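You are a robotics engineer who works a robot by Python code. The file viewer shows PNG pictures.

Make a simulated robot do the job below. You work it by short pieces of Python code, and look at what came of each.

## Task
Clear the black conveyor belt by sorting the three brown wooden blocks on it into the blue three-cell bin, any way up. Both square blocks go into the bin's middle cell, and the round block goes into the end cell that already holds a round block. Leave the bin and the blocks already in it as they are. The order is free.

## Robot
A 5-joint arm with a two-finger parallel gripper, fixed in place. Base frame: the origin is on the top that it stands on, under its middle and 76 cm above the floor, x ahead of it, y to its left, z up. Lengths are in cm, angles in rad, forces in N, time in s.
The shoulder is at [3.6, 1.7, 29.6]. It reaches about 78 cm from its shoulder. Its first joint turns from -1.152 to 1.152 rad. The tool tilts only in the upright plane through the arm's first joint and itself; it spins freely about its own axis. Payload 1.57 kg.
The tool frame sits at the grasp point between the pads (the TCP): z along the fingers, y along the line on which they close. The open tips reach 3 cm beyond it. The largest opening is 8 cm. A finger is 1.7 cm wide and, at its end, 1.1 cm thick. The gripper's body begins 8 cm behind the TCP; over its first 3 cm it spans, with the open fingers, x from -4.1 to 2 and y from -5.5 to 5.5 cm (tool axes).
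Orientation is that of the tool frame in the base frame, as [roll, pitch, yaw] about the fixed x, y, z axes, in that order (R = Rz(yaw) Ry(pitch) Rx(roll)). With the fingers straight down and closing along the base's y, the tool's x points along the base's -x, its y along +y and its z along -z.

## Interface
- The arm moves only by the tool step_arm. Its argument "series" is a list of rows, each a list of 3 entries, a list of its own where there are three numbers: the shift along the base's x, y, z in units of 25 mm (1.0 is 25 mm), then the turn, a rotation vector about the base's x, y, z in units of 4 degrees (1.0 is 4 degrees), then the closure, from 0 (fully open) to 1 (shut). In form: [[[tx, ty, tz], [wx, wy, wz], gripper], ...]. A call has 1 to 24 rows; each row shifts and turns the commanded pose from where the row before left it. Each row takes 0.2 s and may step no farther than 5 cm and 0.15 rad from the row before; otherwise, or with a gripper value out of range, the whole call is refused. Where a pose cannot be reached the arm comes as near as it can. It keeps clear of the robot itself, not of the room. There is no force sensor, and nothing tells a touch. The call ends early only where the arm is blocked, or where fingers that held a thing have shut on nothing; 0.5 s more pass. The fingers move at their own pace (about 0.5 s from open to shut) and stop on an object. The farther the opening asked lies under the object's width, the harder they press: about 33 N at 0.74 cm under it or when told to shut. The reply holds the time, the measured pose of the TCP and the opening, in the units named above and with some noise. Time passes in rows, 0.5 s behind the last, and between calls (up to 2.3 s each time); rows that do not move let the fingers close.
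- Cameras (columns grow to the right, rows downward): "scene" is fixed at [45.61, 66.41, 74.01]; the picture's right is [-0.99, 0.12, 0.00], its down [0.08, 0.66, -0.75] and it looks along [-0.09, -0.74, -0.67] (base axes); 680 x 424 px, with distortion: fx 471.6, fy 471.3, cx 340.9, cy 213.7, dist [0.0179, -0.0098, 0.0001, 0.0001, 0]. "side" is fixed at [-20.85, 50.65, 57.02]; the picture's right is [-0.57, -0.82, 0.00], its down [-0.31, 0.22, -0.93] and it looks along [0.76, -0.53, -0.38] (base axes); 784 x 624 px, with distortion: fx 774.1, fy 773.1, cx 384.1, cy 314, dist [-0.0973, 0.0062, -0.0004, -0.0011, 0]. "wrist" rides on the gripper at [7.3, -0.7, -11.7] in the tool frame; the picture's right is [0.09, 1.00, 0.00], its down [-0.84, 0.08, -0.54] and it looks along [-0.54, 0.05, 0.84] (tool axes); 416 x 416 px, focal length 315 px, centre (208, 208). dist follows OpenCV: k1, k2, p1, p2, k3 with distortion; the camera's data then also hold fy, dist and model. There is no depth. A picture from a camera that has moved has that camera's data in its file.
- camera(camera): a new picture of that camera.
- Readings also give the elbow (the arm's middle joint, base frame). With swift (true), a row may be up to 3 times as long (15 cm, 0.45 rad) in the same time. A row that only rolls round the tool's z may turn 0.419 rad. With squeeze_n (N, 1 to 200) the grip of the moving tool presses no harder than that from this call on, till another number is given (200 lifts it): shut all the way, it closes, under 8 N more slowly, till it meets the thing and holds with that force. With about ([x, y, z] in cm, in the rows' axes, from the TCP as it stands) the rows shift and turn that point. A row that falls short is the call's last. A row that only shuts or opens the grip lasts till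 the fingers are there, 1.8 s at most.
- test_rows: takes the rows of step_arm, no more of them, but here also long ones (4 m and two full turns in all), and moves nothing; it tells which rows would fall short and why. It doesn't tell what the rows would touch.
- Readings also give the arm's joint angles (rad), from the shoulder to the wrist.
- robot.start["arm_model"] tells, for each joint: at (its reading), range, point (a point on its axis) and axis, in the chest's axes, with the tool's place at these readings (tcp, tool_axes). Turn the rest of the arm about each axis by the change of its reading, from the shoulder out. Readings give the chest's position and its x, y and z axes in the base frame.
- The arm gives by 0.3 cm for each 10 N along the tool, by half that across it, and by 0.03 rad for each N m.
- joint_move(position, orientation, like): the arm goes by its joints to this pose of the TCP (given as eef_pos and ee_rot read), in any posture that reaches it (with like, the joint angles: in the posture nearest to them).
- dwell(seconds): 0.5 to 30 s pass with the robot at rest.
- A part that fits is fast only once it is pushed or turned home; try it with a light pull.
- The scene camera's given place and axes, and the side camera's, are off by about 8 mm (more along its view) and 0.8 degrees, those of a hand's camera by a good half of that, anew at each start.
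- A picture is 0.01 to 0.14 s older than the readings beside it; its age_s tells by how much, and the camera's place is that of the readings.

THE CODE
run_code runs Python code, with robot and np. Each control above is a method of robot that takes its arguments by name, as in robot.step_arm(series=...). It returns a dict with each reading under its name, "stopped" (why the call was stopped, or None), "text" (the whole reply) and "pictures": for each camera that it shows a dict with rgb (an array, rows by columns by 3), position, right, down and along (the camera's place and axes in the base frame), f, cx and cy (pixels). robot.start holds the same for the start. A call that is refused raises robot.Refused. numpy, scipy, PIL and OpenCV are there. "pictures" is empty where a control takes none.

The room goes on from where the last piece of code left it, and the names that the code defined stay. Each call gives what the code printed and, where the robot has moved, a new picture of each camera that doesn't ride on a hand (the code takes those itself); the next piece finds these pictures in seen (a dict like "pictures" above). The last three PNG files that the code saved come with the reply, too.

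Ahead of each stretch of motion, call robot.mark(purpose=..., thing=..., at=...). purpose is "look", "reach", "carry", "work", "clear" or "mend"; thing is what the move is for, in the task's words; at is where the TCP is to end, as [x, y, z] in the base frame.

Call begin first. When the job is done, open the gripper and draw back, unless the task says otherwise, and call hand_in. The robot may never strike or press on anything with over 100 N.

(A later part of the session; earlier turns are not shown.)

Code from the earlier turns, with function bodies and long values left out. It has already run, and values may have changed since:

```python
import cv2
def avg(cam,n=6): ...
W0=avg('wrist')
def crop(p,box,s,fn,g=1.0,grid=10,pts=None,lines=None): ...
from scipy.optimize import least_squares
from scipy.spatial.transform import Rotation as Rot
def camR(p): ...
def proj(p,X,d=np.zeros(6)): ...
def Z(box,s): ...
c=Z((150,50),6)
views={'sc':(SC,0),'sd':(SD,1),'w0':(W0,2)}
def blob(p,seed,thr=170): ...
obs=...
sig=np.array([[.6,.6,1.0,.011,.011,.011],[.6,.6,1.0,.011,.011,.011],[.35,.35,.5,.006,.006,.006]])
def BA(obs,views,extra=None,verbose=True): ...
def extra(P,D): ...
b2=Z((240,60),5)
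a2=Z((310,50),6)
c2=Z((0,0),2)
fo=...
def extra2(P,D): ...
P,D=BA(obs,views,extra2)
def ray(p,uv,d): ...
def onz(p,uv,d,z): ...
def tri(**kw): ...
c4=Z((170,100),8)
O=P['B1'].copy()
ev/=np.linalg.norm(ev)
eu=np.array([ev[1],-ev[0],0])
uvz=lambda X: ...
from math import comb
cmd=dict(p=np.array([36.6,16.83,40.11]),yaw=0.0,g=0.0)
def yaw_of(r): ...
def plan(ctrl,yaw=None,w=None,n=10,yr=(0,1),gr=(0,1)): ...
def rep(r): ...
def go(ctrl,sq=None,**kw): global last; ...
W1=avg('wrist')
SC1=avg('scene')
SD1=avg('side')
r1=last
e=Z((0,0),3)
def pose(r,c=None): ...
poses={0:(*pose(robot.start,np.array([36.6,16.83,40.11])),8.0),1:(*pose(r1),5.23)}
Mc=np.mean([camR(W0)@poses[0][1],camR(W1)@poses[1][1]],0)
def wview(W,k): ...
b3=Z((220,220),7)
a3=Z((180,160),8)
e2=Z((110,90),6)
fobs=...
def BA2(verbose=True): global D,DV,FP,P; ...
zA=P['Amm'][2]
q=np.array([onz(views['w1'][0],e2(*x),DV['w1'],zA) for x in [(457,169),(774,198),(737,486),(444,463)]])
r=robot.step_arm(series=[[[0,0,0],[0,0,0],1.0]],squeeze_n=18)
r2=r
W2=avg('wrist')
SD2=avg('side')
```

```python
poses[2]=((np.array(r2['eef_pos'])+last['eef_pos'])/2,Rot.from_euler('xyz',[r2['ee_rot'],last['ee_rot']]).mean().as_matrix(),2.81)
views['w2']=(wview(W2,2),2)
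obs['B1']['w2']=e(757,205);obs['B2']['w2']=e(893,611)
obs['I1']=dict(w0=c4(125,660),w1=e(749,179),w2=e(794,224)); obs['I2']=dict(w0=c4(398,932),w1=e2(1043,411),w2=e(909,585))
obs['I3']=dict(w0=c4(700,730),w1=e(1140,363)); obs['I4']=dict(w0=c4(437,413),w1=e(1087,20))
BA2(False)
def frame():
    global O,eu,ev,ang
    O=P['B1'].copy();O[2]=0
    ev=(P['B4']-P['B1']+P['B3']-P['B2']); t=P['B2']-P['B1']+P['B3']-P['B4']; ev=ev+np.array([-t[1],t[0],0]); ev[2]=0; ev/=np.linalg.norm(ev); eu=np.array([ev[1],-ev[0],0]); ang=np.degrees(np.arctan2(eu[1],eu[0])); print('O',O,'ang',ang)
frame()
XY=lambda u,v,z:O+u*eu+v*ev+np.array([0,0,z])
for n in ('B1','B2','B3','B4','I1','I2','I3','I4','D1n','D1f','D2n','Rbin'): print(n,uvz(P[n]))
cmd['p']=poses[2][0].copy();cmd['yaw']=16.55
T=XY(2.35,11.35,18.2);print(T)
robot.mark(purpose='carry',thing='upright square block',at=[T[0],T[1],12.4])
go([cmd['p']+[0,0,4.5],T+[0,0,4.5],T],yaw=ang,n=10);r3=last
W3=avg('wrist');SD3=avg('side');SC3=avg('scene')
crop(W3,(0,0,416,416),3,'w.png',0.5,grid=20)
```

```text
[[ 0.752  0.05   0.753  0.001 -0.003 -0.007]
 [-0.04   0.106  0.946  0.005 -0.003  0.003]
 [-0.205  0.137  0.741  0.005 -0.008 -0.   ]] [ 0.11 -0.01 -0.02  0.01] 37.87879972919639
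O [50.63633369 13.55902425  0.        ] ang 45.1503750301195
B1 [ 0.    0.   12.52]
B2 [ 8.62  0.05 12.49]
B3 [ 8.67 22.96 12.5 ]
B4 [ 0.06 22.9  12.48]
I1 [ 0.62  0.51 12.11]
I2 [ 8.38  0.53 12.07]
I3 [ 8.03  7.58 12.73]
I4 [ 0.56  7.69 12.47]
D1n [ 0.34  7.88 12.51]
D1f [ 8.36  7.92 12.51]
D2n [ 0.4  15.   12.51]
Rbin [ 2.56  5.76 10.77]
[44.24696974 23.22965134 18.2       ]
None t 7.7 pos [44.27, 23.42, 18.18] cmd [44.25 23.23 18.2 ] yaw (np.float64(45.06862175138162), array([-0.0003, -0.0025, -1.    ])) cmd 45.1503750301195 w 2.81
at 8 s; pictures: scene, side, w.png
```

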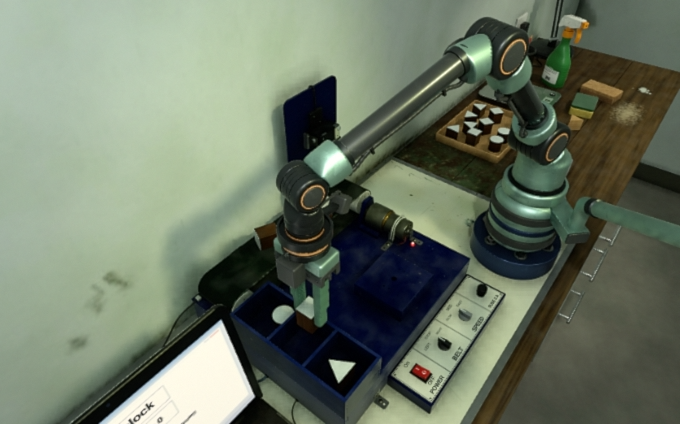

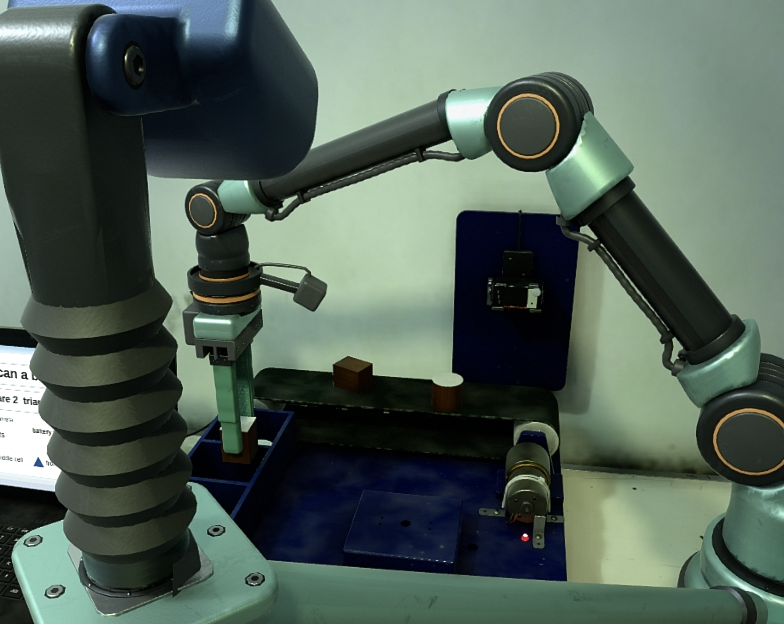

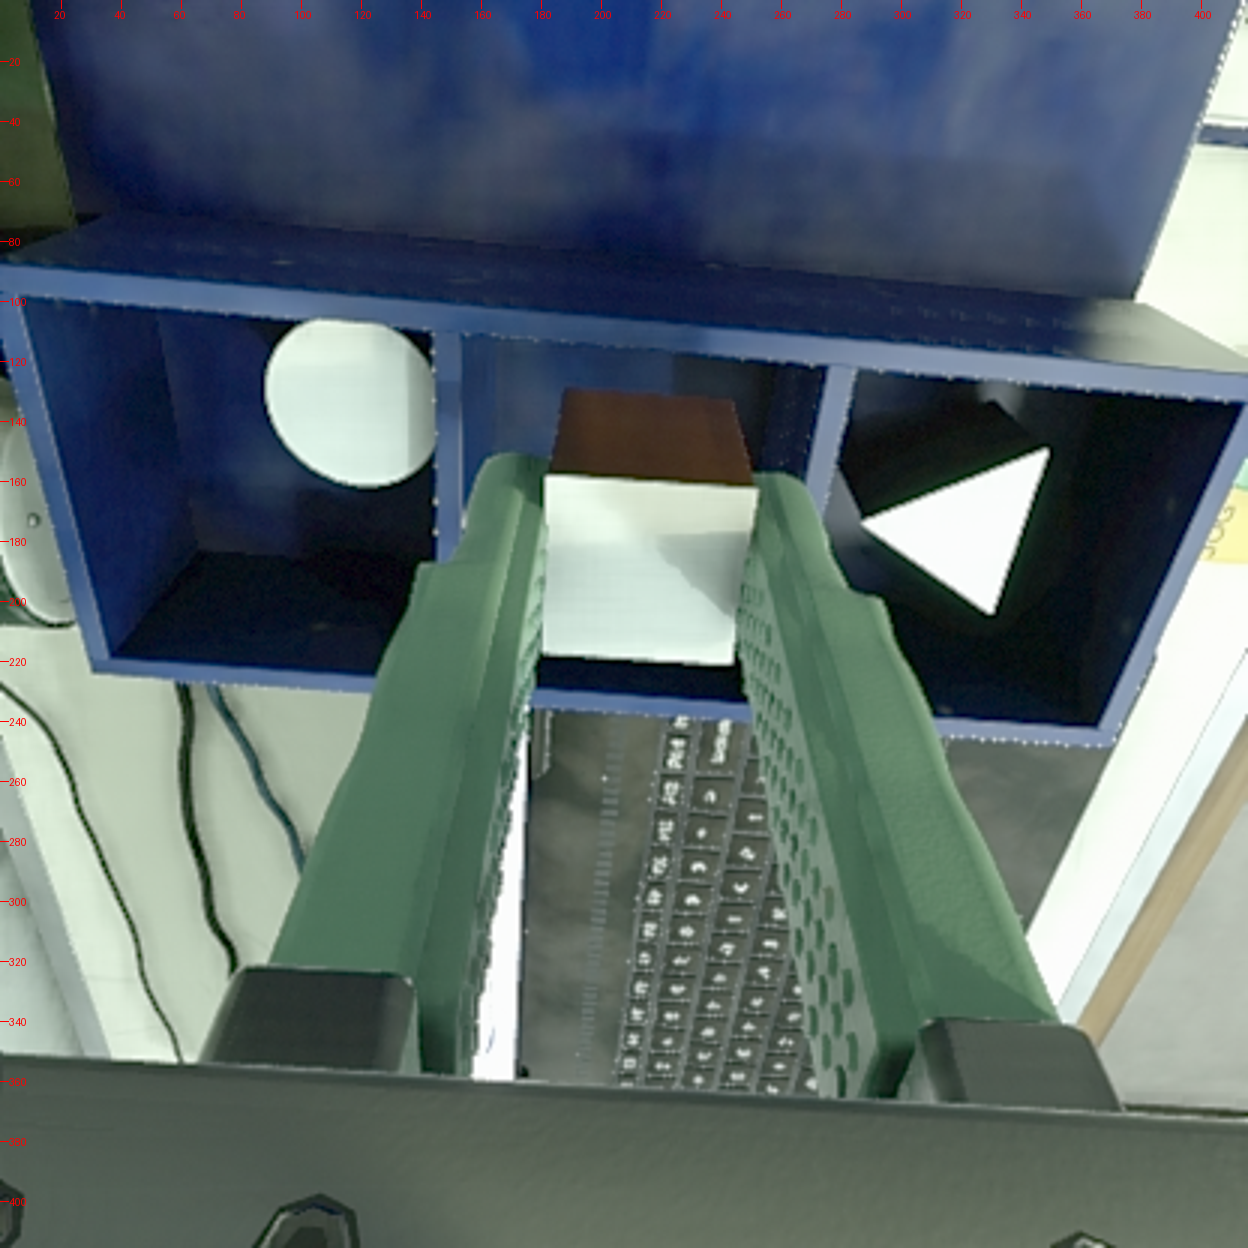

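```python
poses[3]=(*pose(r3),2.81);views['w3']=(wview(W3,3),2)
for n,q in dict(B2=(92,673),B3=(1117,747),I1=(19,294),I2=(109,658),I4=(434,331),T1=(859,523),T2=(1051,446),T3=(992,617),D1n=(447,320),D2n=(846,352)).items():
    print(n,(proj(views['w3'][0],P[n],D[2])[0]-e(*q)).round(1)); obs[n]['w3']=e(*q)
obs['M1']=dict(w0=c4(465,395),w3=e(461,334));obs['M4']=dict(w0=c4(795,148),w3=e(828,365))
obs['FL2']=dict(w0=c4(388,805),w3=e(198,551))
obs['T2b']=dict(w3=e(992,400))
def extra(P,D):
    r=[]
    for g in (['B1','B2','B3','B4','D1n','D1f','D2n','I1','I2','I3','I4','M1','M4'],['Apm','Amm','Amp','App'],['Amp_b','App_b','Smp_b','Spp_b'],['Spm','Smm','Smp','Spp'],['T1','T2','T3']):
        z=np.array([P[n][2] for n in g]); r+=list((z-z.mean())/0.03)
    r+=list((P['FL2']-P['I2'])[:2]/0.03)+list((P['T2b']-P['T2'])[:2]/0.1)
    return np.array(r)
BA2(False);frame()
for n in ('B1','B2','B3','B4','I1','I2','I3','I4','M1','M4','Rbin','FL2','T2','T2b','Amm','Amp_b','R'): print(n,uvz(P[n]),{v:(proj(views[v][0],P[n],DV[v])[0]-uv).round(1).tolist() for v,uv in obs[n].items()})
print('tcp',uvz(poses[3][0]))
dz=poses[3][0][2]-poses[2][0][2]
for q in [(545,474),(758,488),(733,665),(543,654)]: print('cap',uvz(onz(views['w3'][0],e(*q),DV['w3'],P['Amm'][2]+dz)))
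for q in [(566,389),(733,400)]: print('bot',uvz(onz(views['w3'][0],e(*q),DV['w3'],P['Amp_b'][2]+dz)))
for q in [(480,462),(808,484)]: print('fing',uvz(onz(views['w3'][0],e(*q),DV['w3'],poses[3][0][2]-3)))
def circ(v,seed,z,thr=110):
    p=views[v][0];m=(p['rgb'].min(2)>thr).astype(np.uint8)
    n,l=cv2.connectedComponents(m);m=(l==l[seed[1],seed[0]]).astype(np.uint8)
    big=cv2.resize(p['rgb'].min(2)*cv2.dilate(m,np.ones((5,5),np.uint8)),None,fx=4,fy=4,interpolation=cv2.INTER_LINEAR)
    cs=max(cv2.findContours((big>thr).astype(np.uint8),cv2.RETR_EXTERNAL,cv2.CHAIN_APPROX_NONE)[0],key=len)[:,0]
    cs=(cs[::max(1,len(cs)//50)]+0.5)/4-0.5
    X=np.array([onz(p,q,DV[v],z) for q in cs])
    s=least_squares(lambda c:np.linalg.norm(X[:,:2]-c[:2],axis=1)-c[2],np.r_[X[:,:2].mean(0),1.7],loss='cauchy',f_scale=0.02)
    return np.r_[s.x[:2],z],s.x[2]
for v,sd_ in (('w1',(328,51)),('w2',(360,63)),('w3',(115,135))):
    C,rr=circ(v,sd_,P['Rbin'][2],90);print(v,uvz(C),rr)
C,rr=circ('w0',(47,104),P['R'][2]);print(C,rr)
```

```text
B2 [ 1.1 -1.7]
B3 [ 0.3 -0.2]
I1 [ 5.7 -1.8]
I2 [ 5.1 -2.6]
I4 [ 2.  -1.2]
T1 [ 0.8 -0.6]
T2 [ 3.3 -0.9]
T3 [2.1 0.1]
D1n [ 1.2 -1.3]
D2n [2.  1.4]
[[ 0.753  0.049  0.789  0.001 -0.003 -0.006]
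 [-0.011  0.117  0.976  0.005 -0.003  0.003]
 [-0.206  0.146  0.76   0.006 -0.008  0.001]] [ 0.11 -0.02 -0.02  0.01] 55.663974159946775
O [50.65452858 13.57006266  0.        ] ang 45.18133177686413
B1 [ 0.    0.   12.51] {'sc': [0.1, 0.2], 'sd': [0.2, 0.3], 'w0': [0.2, -0.2], 'w1': [0.2, 0.3], 'w2': [-0.3, -0.1]}
B2 [ 8.62  0.04 12.5 ] {'sc': [-0.1, 0.6], 'sd': [-0.1, -0.4], 'w0': [-1.0, 0.2], 'w2': [0.2, -0.1], 'w3': [0.0, -0.0]}
B3 [ 8.67 22.95 12.5 ] {'sc': [0.9, 0.1], 'w0': [0.0, 0.3], 'w3': [-0.2, -0.0]}
B4 [ 0.07 22.87 12.49] {'sc': [-0.5, -0.6], 'w0': [0.5, -0.2]}
I1 [ 0.55  0.49 12.48] {'w0': [-1.1, 0.5], 'w1': [0.3, -0.1], 'w2': [0.2, -0.0], 'w3': [-0.1, 0.1]}
I2 [ 8.16  0.5  12.49] {'w0': [-0.7, 1.2], 'w1': [0.3, 0.0], 'w2': [0.2, 0.2], 'w3': [0.2, -0.4]}
I3 [ 8.13  7.61 12.51] {'w0': [0.7, -0.3], 'w1': [-0.4, -0.0]}
I4 [ 0.56  7.66 12.5 ] {'w0': [0.3, 0.4], 'w1': [-0.2, -0.1], 'w3': [0.1, -0.0]}
M1 [ 0.57  8.13 12.5 ] {'w0': [-0.3, 0.4], 'w3': [0.2, -0.1]}
M4 [ 0.57 14.65 12.5 ] {'w0': [0.2, -0.8], 'w3': [-0.3, 0.1]}
Rbin [ 2.55  5.74 10.78] {'sc': [0.2, -0.2], 'w0': [-0.1, -0.5], 'w1': [0.0, 0.3]}
FL2 [8.16 0.51 7.59] {'w0': [-0.1, -0.0], 'w3': [-0.1, -0.1]}
T2 [ 2.33 20.01 10.77] {'sc': [-0.7, 0.0], 'w0': [-0.1, 0.5], 'w3': [0.3, -0.0]}
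T2b [ 2.48 19.89  7.49] {'w3': [0.2, -0.2]}
Amm [ 1.1  -4.06 17.36] {'sc': [0.1, 0.9], 'sd': [0.9, -0.2], 'w0': [0.6, 0.5], 'w1': [-0.1, -0.0]}
Amp_b [ 2.59 -1.54 13.62] {'sc': [0.3, -0.1], 'sd': [0.2, -0.1], 'w0': [0.2, -0.3], 'w1': [-0.1, 0.2]}
R [-17.44  -2.52  16.88] {'sc': [0.1, 0.2], 'sd': [0.2, -0.1], 'w0': [0.1, 0.1]}
tcp [ 2.49 11.47 18.18]
cap [ 1.03  9.98 17.23]
cap [ 0.98 12.93 17.23]
cap [ 3.96 13.01 17.23]
cap [ 4.02 10.07 17.23]
bot [ 1.07 10.06 13.49]
bot [ 1.02 12.93 13.49]
fing [ 1.81  8.82 15.18]
fing [ 1.73 14.1  15.18]
w1 [ 2.63  5.71 10.78] 1.7670403829450956
w2 [ 2.65  5.74 10.78] 1.7610777219663978
w3 [ 2.68  5.69 10.78] 1.7514025533549027
[40.18984398 -0.5788641  16.88493072] 1.7866607334525404
at 8 s; pictures: none, as the robot has not moved
```

```python
cmd['p']=poses[3][0].copy()
T=cmd['p']-0.18*eu-0.09*ev+[0,0,-5.85]
robot.mark(purpose='carry',thing='upright square block',at=T.tolist())
go([[T[0],T[1],18.0],[T[0],T[1],17.5],T],yaw=cmd['yaw']-0.9,n=8);r4=last
W4=avg('wrist')
poses[4]=(*pose(r4),2.81);views['w4']=(wview(W4,4),2)
print(uvz(poses[4][0]))
crop(W4,(0,0,416,416),3,'w.png',0.5,grid=20)
```

```text
None t 9.7 pos [44.07, 23.19, 12.42] cmd [44.21 23.23 12.33] yaw (np.float64(44.03714917200336), array([-0.0003, -0.0011, -1.    ])) cmd 44.2503750301195 w 2.81
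[ 2.18 11.45 12.42]
at 10 s; pictures: scene, side, w.png
```

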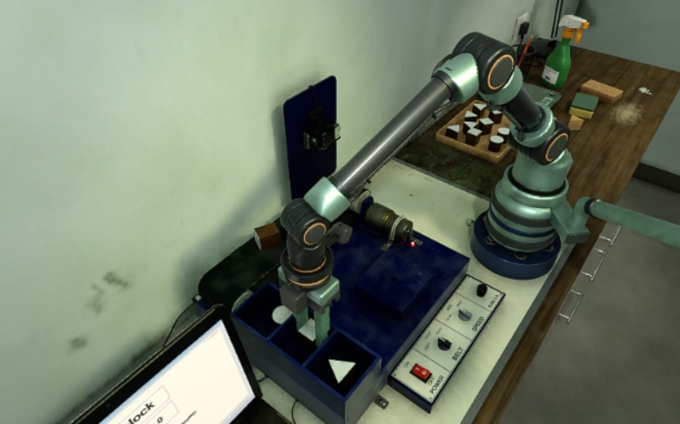

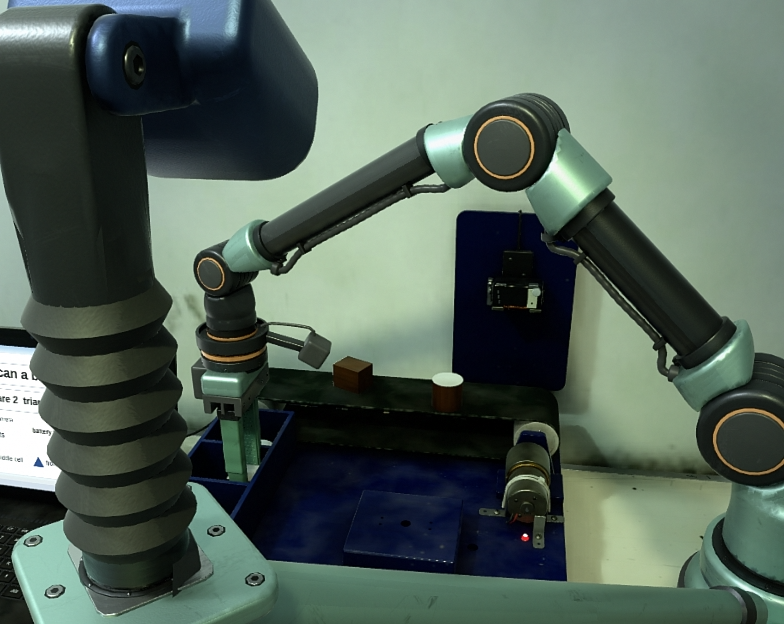

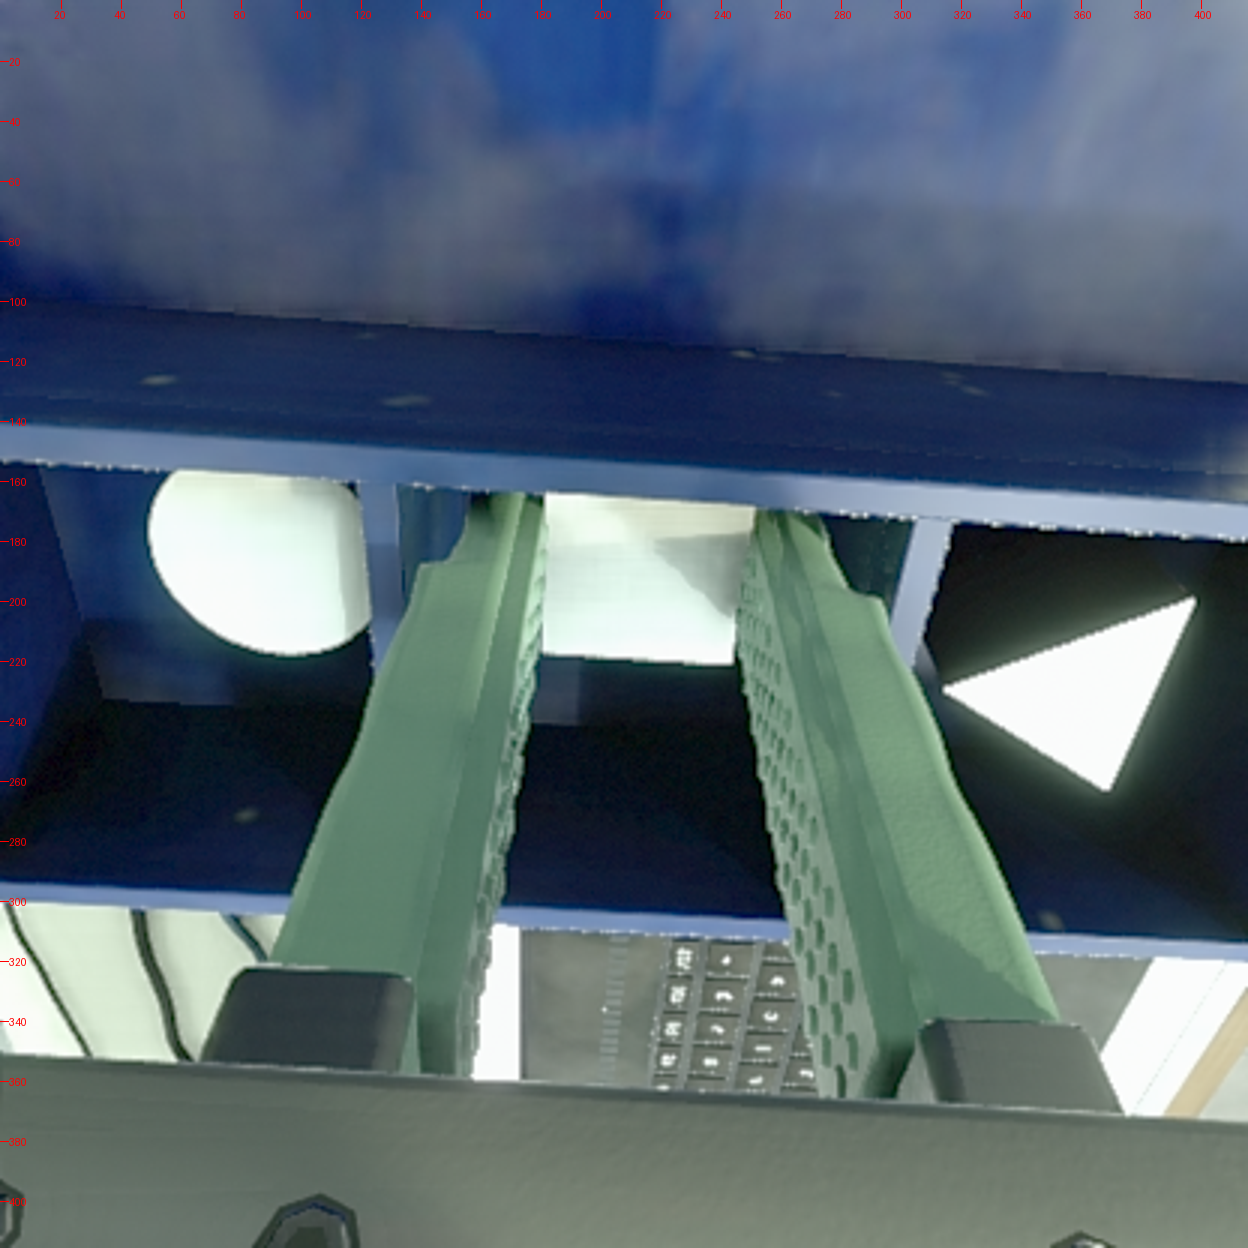

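```python
for n,q in dict(I4=(357,483),M1=(397,485),M4=(917,518),T1=(938,691),T2=(1199,596),T3=(1109,794),FL2=(105,699)).items():
    print(n,(proj(views['w4'][0],P[n],D[2])[0]-e(*q)).round(1)); obs[n]['w4']=e(*q)
BA2(False);frame()
for n in ('I1','I2','I3','I4','M1','M4','Rbin','FL2','T2','Amm','Amp_b'): print(n,uvz(P[n]),{v:(proj(views[v][0],P[n],DV[v])[0]-uv).round(1).tolist() for v,uv in obs[n].items()})
cz=lambda v:(views[v][0]['position']+DV[v][:3]@camR(views[v][0]))[2]
dz=cz('w4')-cz('w2');print('bottom',P['Amp_b'][2]+dz)
for q in [(545,474),(758,488),(733,665),(543,654)]: print('cap',uvz(onz(views['w4'][0],e(*q),DV['w4'],P['Amm'][2]+dz)))
for q in [(520,908),(770,917)]: print('far wall',uvz(onz(views['w4'][0],e(*q),DV['w4'],P['I2'][2])))
for n in ('Spm','Smm','Smp','Spp','Smp_b','Spp_b'): print(n,P[n].round(2))
zS=P['Amp_b'][2]+2.95
for v,q in [('w1',(224,125)),('w1',(394,129)),('w2',(78,157)),('w2',(319,165))]: print(v,onz(views[v][0],e(*q),DV[v],zS).round(2))
for v,q in [('w2',(43,0)),('w2',(80,147)),('w2',(294,0)),('w2',(315,152))]: print(v,onz(views[v][0],e(*q),DV[v],zS-0.05).round(2))
```

```text
I4 [ 0.1 -0.2]
M1 [-0.5  0.1]
M4 [-4.3  0.1]
T1 [-2.2 -1.5]
T2 [-2.5 -1.2]
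T3 [-2.7 -0.4]
FL2 [-0.4 -0.6]
[[ 0.773  0.04   0.878  0.001 -0.003 -0.006]
 [ 0.006  0.087  1.088  0.005 -0.004  0.003]
 [-0.216  0.151  0.785  0.006 -0.007  0.001]] [ 0.1  -0.02 -0.02  0.01] 62.70181124650023
O [50.63554111 13.58436276  0.        ] ang 45.20616644341769
I1 [ 0.54  0.49 12.52] {'w0': [-1.1, 0.5], 'w1': [0.3, -0.1], 'w2': [0.2, -0.1], 'w3': [-0.2, 0.1]}
I2 [ 8.14  0.51 12.53] {'w0': [-0.7, 1.2], 'w1': [0.3, 0.0], 'w2': [0.3, 0.2], 'w3': [0.1, -0.3]}
I3 [ 8.12  7.59 12.55] {'w0': [0.7, -0.3], 'w1': [-0.3, -0.0]}
I4 [ 0.55  7.63 12.54] {'w0': [0.2, 0.4], 'w1': [-0.3, -0.1], 'w3': [-0.3, -0.0], 'w4': [0.4, -0.0]}
M1 [ 0.56  8.12 12.53] {'w0': [-0.3, 0.4], 'w3': [0.0, -0.2], 'w4': [0.1, 0.1]}
M4 [ 0.55 14.68 12.55] {'w0': [0.4, -1.1], 'w3': [0.6, -0.1], 'w4': [-0.7, 0.1]}
Rbin [ 2.55  5.73 10.81] {'sc': [0.2, -0.2], 'w0': [-0.1, -0.5], 'w1': [0.0, 0.3]}
FL2 [8.15 0.52 7.63] {'w0': [-0.0, -0.0], 'w3': [-0.1, -0.1], 'w4': [-0.1, -0.1]}
T2 [ 2.34 19.98 10.83] {'sc': [-0.8, 0.0], 'w0': [-0.1, 0.7], 'w3': [0.1, 0.3], 'w4': [0.2, -0.3]}
Amm [ 1.1  -4.06 17.38] {'sc': [0.1, 0.9], 'sd': [0.9, -0.2], 'w0': [0.6, 0.5], 'w1': [-0.1, -0.1]}
Amp_b [ 2.59 -1.54 13.65] {'sc': [0.3, -0.1], 'sd': [0.2, -0.1], 'w0': [0.2, -0.2], 'w1': [-0.1, 0.2]}
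bottom 7.681692261021601
cap [ 0.77  9.89 11.41]
cap [ 0.77 12.83 11.41]
cap [ 3.75 12.86 11.41]
cap [ 3.76  9.92 11.41]
far wall [ 8.23  9.71 12.53]
far wall [ 8.13 13.96 12.53]
Spm [52.62  4.9  16.57]
Smm [49.2   3.71 16.57]
Smp [48.16  6.42 16.56]
Spp [51.59  7.66 16.57]
Smp_b [48.3   6.31 13.66]
Spp_b [51.7   7.62 13.66]
w1 [52.87  4.83 16.6 ]
w1 [51.87  7.6  16.6 ]
w2 [52.85  4.93 16.6 ]
w2 [51.85  7.69 16.6 ]
w2 [51.34  4.41 16.55]
w2 [52.74  4.92 16.55]
w2 [50.28  7.06 16.55]
w2 [51.74  7.61 16.55]
at 10 s; pictures: none, as the robot has not moved
```

```python
def plan(ctrl,yaw=None,w=None,n=10,yr=(0,1),gr=(0,1),lead=0):
    p0=cmd['p']+[0,0,lead]
    C=np.array([p0]+[np.array(x,float) for x in ctrl]); m=len(C)-1
    t=np.linspace(0,1,400); B=sum(comb(m,i)*((1-t)**(m-i)*t**i)[:,None]*C[i] for i in range(m+1))
    B=np.r_[[cmd['p']],B]
    L=np.r_[0,np.cumsum(np.linalg.norm(np.diff(B,axis=0),axis=1)+1e-9)]
    tt=np.linspace(0,1,n+1); sm=lambda x:(lambda y:3*y**2-2*y**3)(np.clip(x,0,1))
    pts=np.c_[[np.interp(sm(tt)*L[-1],L,B[:,k]) for k in range(3)]].T
    y1=cmd['yaw'] if yaw is None else yaw; g1=cmd['g'] if w is None else 1-w/8
    ys=cmd['yaw']+(y1-cmd['yaw'])*sm((tt-yr[0])/(yr[1]-yr[0])); gs=cmd['g']+(g1-cmd['g'])*sm((tt-gr[0])/(gr[1]-gr[0]))
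    rows=[[((pts[i+1]-pts[i])/2.5).tolist(),[0,0,float(ys[i+1]-ys[i])/4],float(gs[i+1])] for i in range(n)]
    return rows,pts,y1,g1
def grip(w,sq=None):
    global last
    g=1-w/8; r=robot.step_arm(series=[[[0,0,0],[0,0,0],g]],**({'squeeze_n':sq} if sq else {})); cmd['g']=g; rep(r); return r
robot.mark(purpose='clear',thing='upright square block',at=(cmd['p']+[0,0,4]).tolist())
r=grip(3.4)
assert r['gripper_width']>3.15
cmd['p']=(cmd['p']+np.array(r['eef_pos'])+r4['eef_pos'])/3
T=np.array([50.6,5.65,22.3])
robot.mark(purpose='reach',thing='lying square block',at=[50.6,5.65,18.1])
go([cmd['p']+[0,0,12.5],T+[0,0,3.5],T],yaw=19.8,w=4.6,n=13,lead=4,yr=(0.35,1),gr=(0.45,0.8));r5=last
W5=avg('wrist');poses[5]=(*pose(r5),4.6);views['w5']=(wview(W5,5),2)
crop(W5,(0,0,416,416),3,'w.png',0.6,grid=20)
```

```text
None t 10.6 pos [44.08, 23.18, 12.43] cmd [44.21 23.23 12.33] yaw (np.float64(44.03714917200336), array([-0.0003, -0.0011, -1.    ])) cmd 44.2503750301195 w 3.27
None t 13.6 pos [50.69, 5.54, 22.33] cmd [50.6   5.65 22.3 ] yaw (np.float64(19.629147099430316), array([-0.0007, -0.0009, -1.    ])) cmd 19.8 w 4.65
at 14 s; pictures: scene, side, w.png
```

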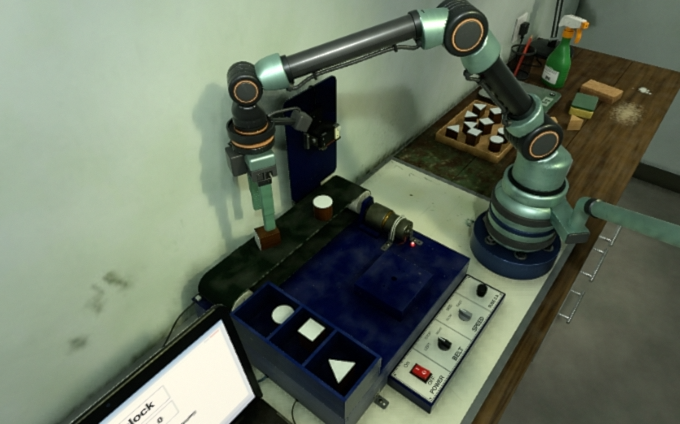

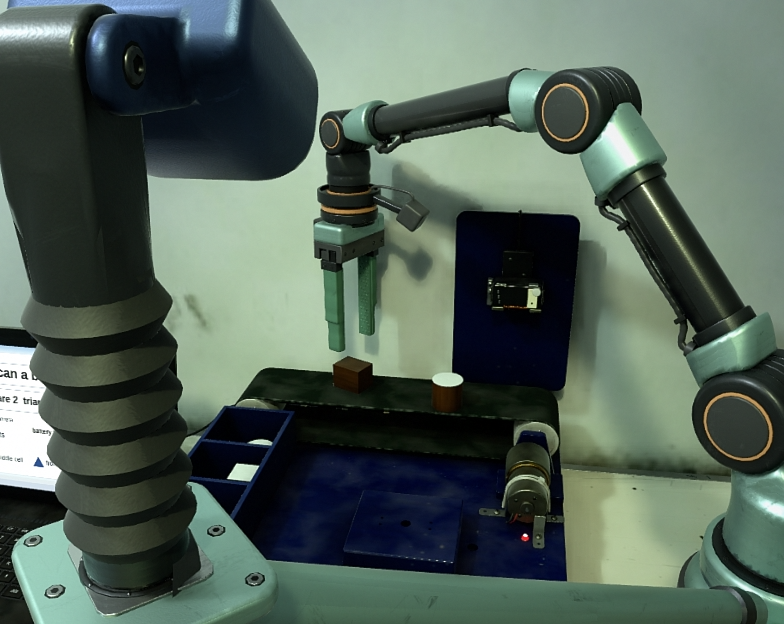

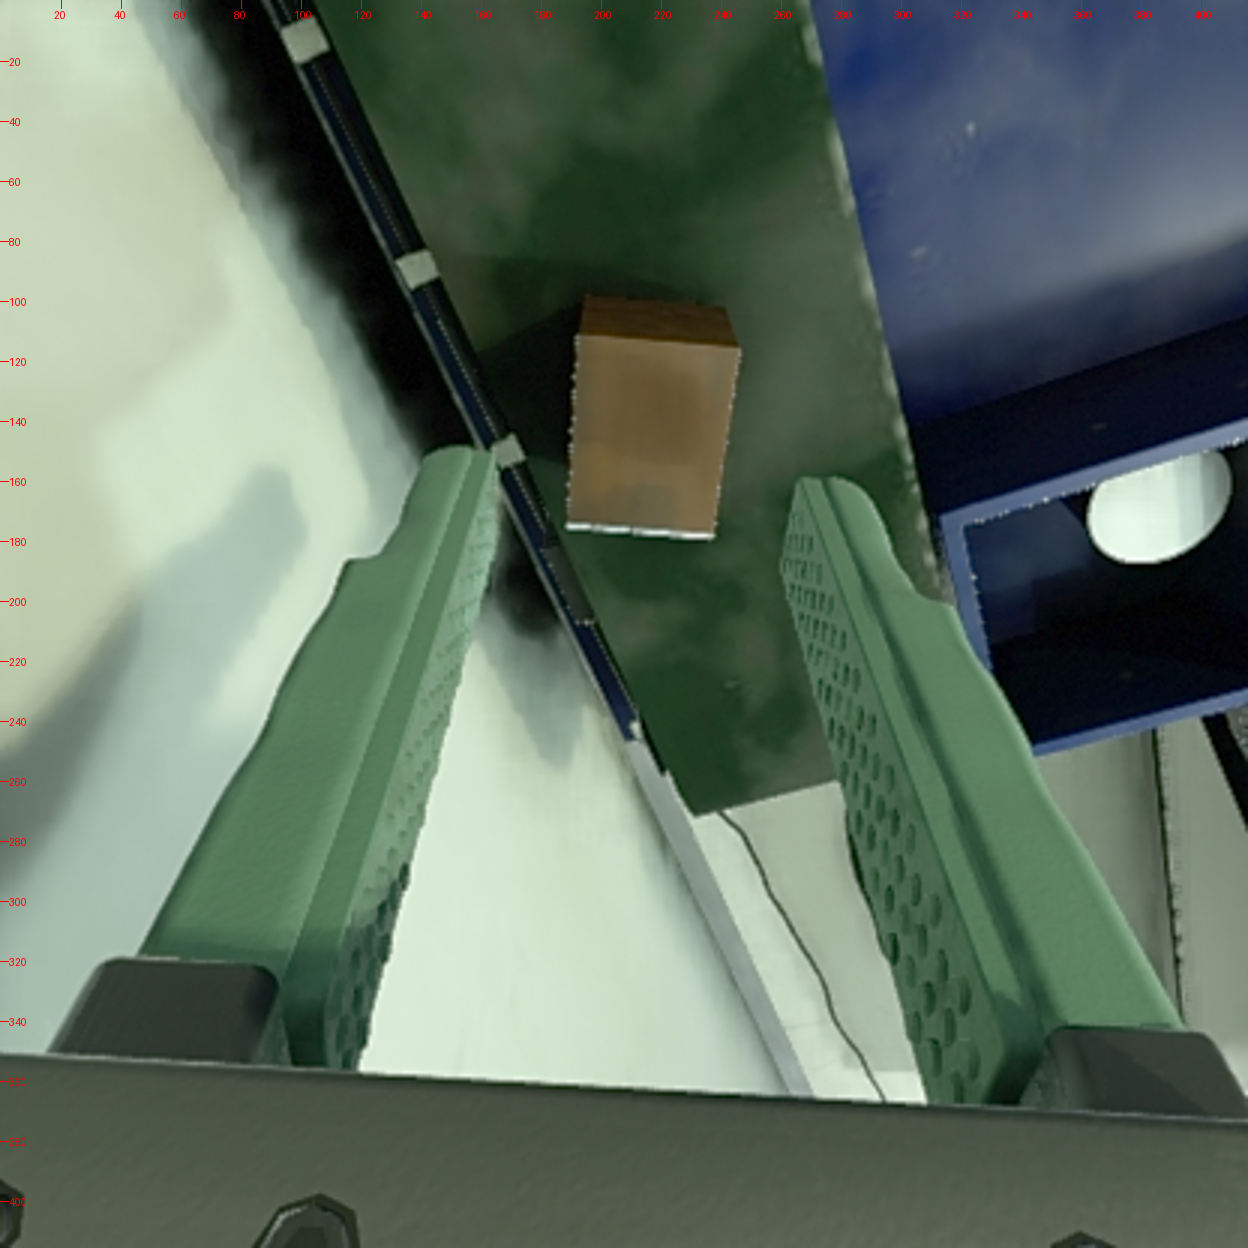

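```python
q=np.array([onz(views['w5'][0],e(*x),D[2],16.58) for x in [(577,335),(741,347),(714,540),(566,529)]]);print(q.round(2),q.mean(0))
an=[]
for i in range(4):
    d=q[(i+1)%4]-q[i];an.append(np.degrees(np.arctan2(d[1],d[0]))%90);print(np.linalg.norm(d),an[-1])
print('B1 check',onz(views['w5'][0],e(938,516),D[2],P['B1'][2]),P['B1'])
C=q.mean(0); assert np.linalg.norm(C[:2]-[50.6,5.65])<0.5
cmd['p']=poses[5][0].copy();cmd['yaw']=19.65
T=np.array([C[0],C[1],18.15])
robot.mark(purpose='reach',thing='lying square block',at=T.tolist())
ra=go([[T[0],T[1],21],T],yaw=float(np.mean(an)),n=4)
r6=grip(0,18)
W6=avg('wrist');poses[6]=((np.array(ra['eef_pos'])+r6['eef_pos'])/2,pose(r6)[1],2.81);views['w6']=(wview(W6,6),2)
crop(W6,(0,0,416,416),3,'w.png',0.6,grid=20)
```

```text
[[49.26  3.59 16.58]
 [48.23  6.32 16.58]
 [51.85  7.67 16.58]
 [52.87  4.89 16.58]] [50.55232024  5.61971529 16.58      ]
2.9185348479056383 20.5629207094222
3.8594055094363595 20.41051924596466
2.957166335851761 20.05906728341769
3.833697549773069 19.833827282426853
B1 check [50.70980891 13.54651747 12.54938064] [50.63554111 13.58436276 12.54938064]
None t 14.9 pos [50.69, 5.65, 18.09] cmd [50.55  5.62 18.15] yaw (np.float64(20.14479849772783), array([-0.0008, -0.0007, -1.    ])) cmd 20.216583630307852 w 4.65
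None t 16.1 pos [50.68, 5.65, 18.06] cmd [50.55  5.62 18.15] yaw (np.float64(20.14479849772783), array([-0.0008, -0.0007, -1.    ])) cmd 20.216583630307852 w 2.82
at 16 s; pictures: scene, side, w.png
```

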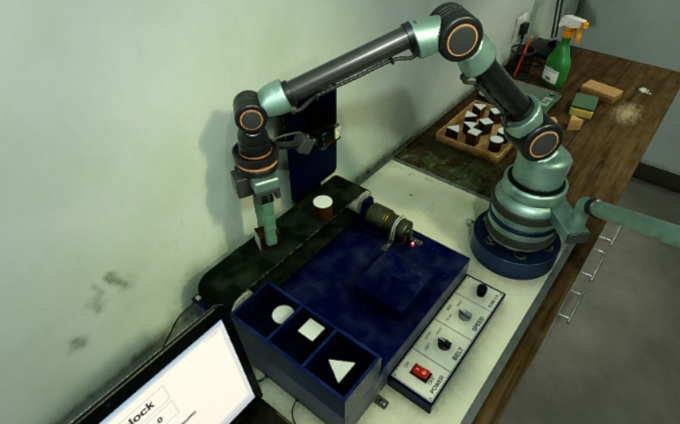

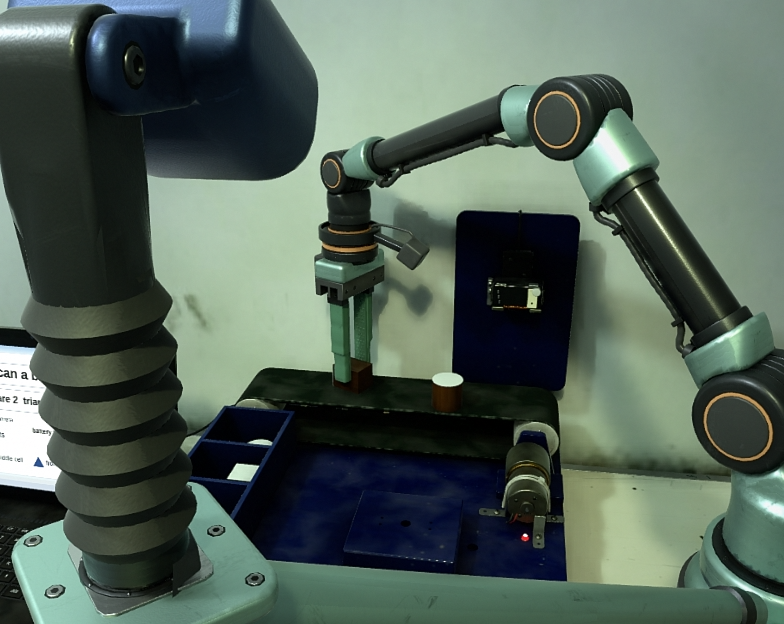

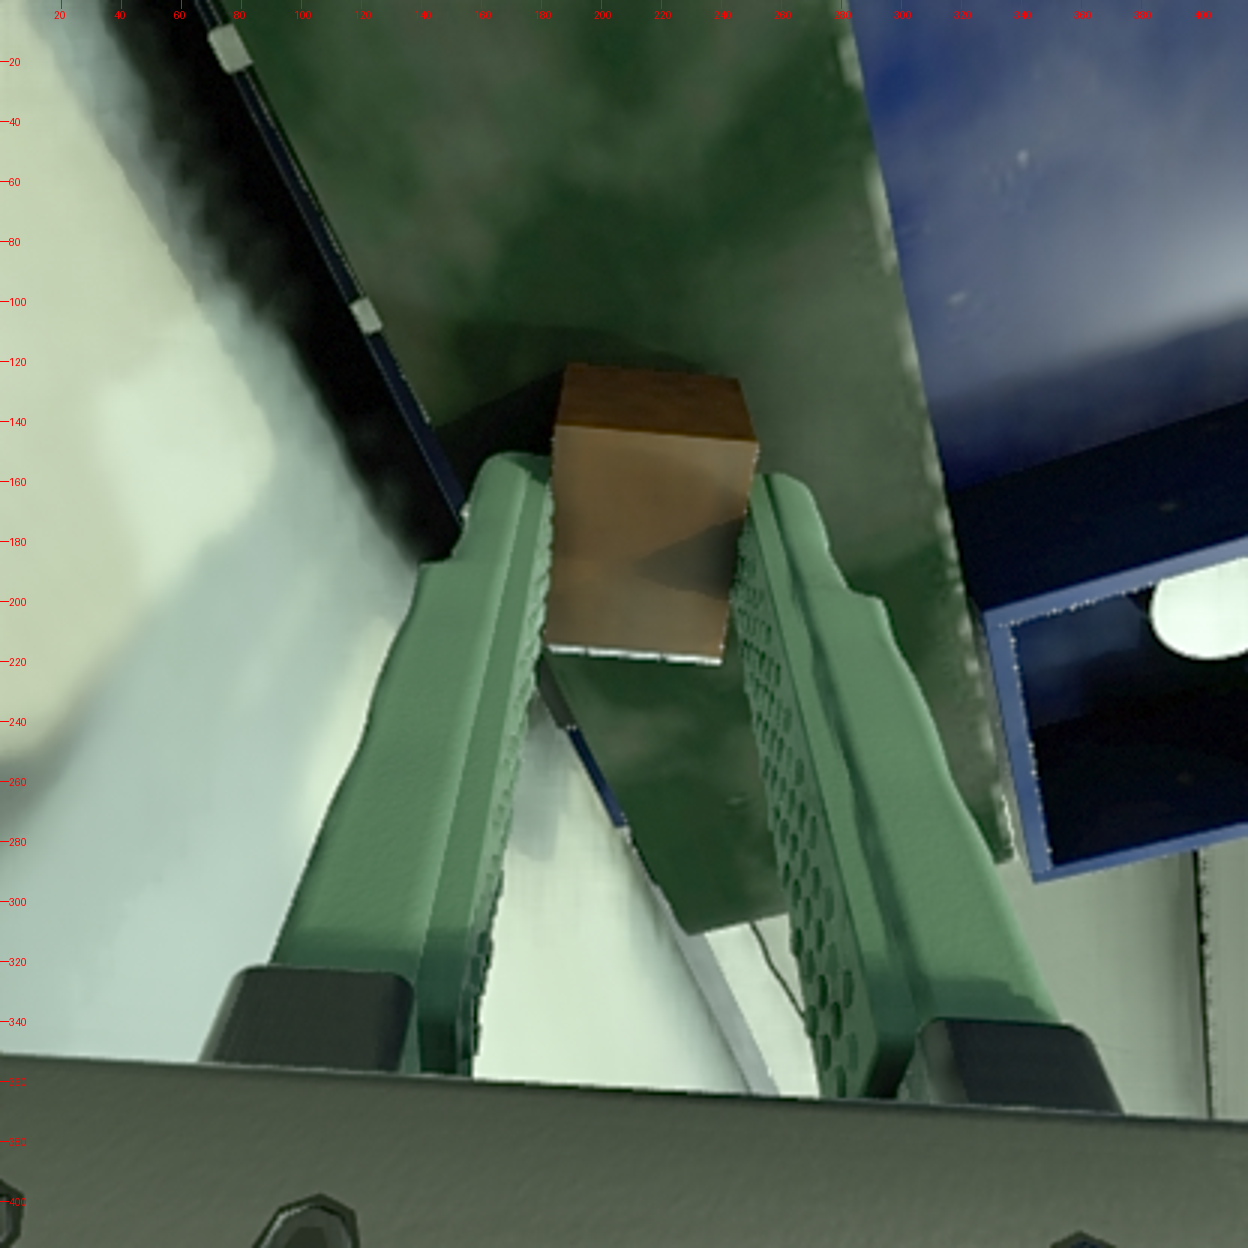

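```python
Sq=[(555,425),(759,442),(720,666),(548,654)]
q=np.array([onz(views['w6'][0],e(*x),D[2],16.58) for x in Sq]);print(q.round(2),(q.mean(0)-poses[6][0])@poses[6][1])
an=[np.degrees(np.arctan2(*(q[(i+1)%4]-q[i])[1::-1]))%90 for i in range(4)];print(an)
off=((q.mean(0)-poses[6][0])@poses[6][1])
cmd['p']=poses[6][0].copy();cmd['yaw']=float(np.mean(an))
T=XY(5.95+off[0],11.4-off[1],17.7);print(T)
robot.mark(purpose='carry',thing='lying square block',at=[T[0],T[1],12.1])
go([cmd['p']+[0,0,5],T+[0,0,5],T],yaw=ang,n=12);r7=last
W7=avg('wrist');poses[7]=(*pose(r7),2.81);views['w7']=(wview(W7,7),2);SD7=avg('side');SC7=avg('scene')
crop(W7,(0,0,416,416),3,'w.png',0.5,grid=20)
crop(SD7,(160,390,300,510),7,'sd.png',0.6)
```

```text
[[49.38  3.62 16.58]
 [48.38  6.31 16.58]
 [52.    7.64 16.58]
 [52.98  5.02 16.58]] [-0.00196163  0.00039162  1.49499875]
[np.float64(20.276280784606186), np.float64(20.092958943554734), np.float64(20.536366485435877), np.float64(21.228057787014734)]
[46.7365852  25.83705122 17.7       ]
None t 19.0 pos [46.67, 25.83, 17.81] cmd [46.74 25.84 17.7 ] yaw (np.float64(45.01069782252272), array([ 0.004 ,  0.0003, -1.    ])) cmd 45.20616644341769 w 2.82
at 19 s; pictures: scene, side, w.png, sd.png
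```

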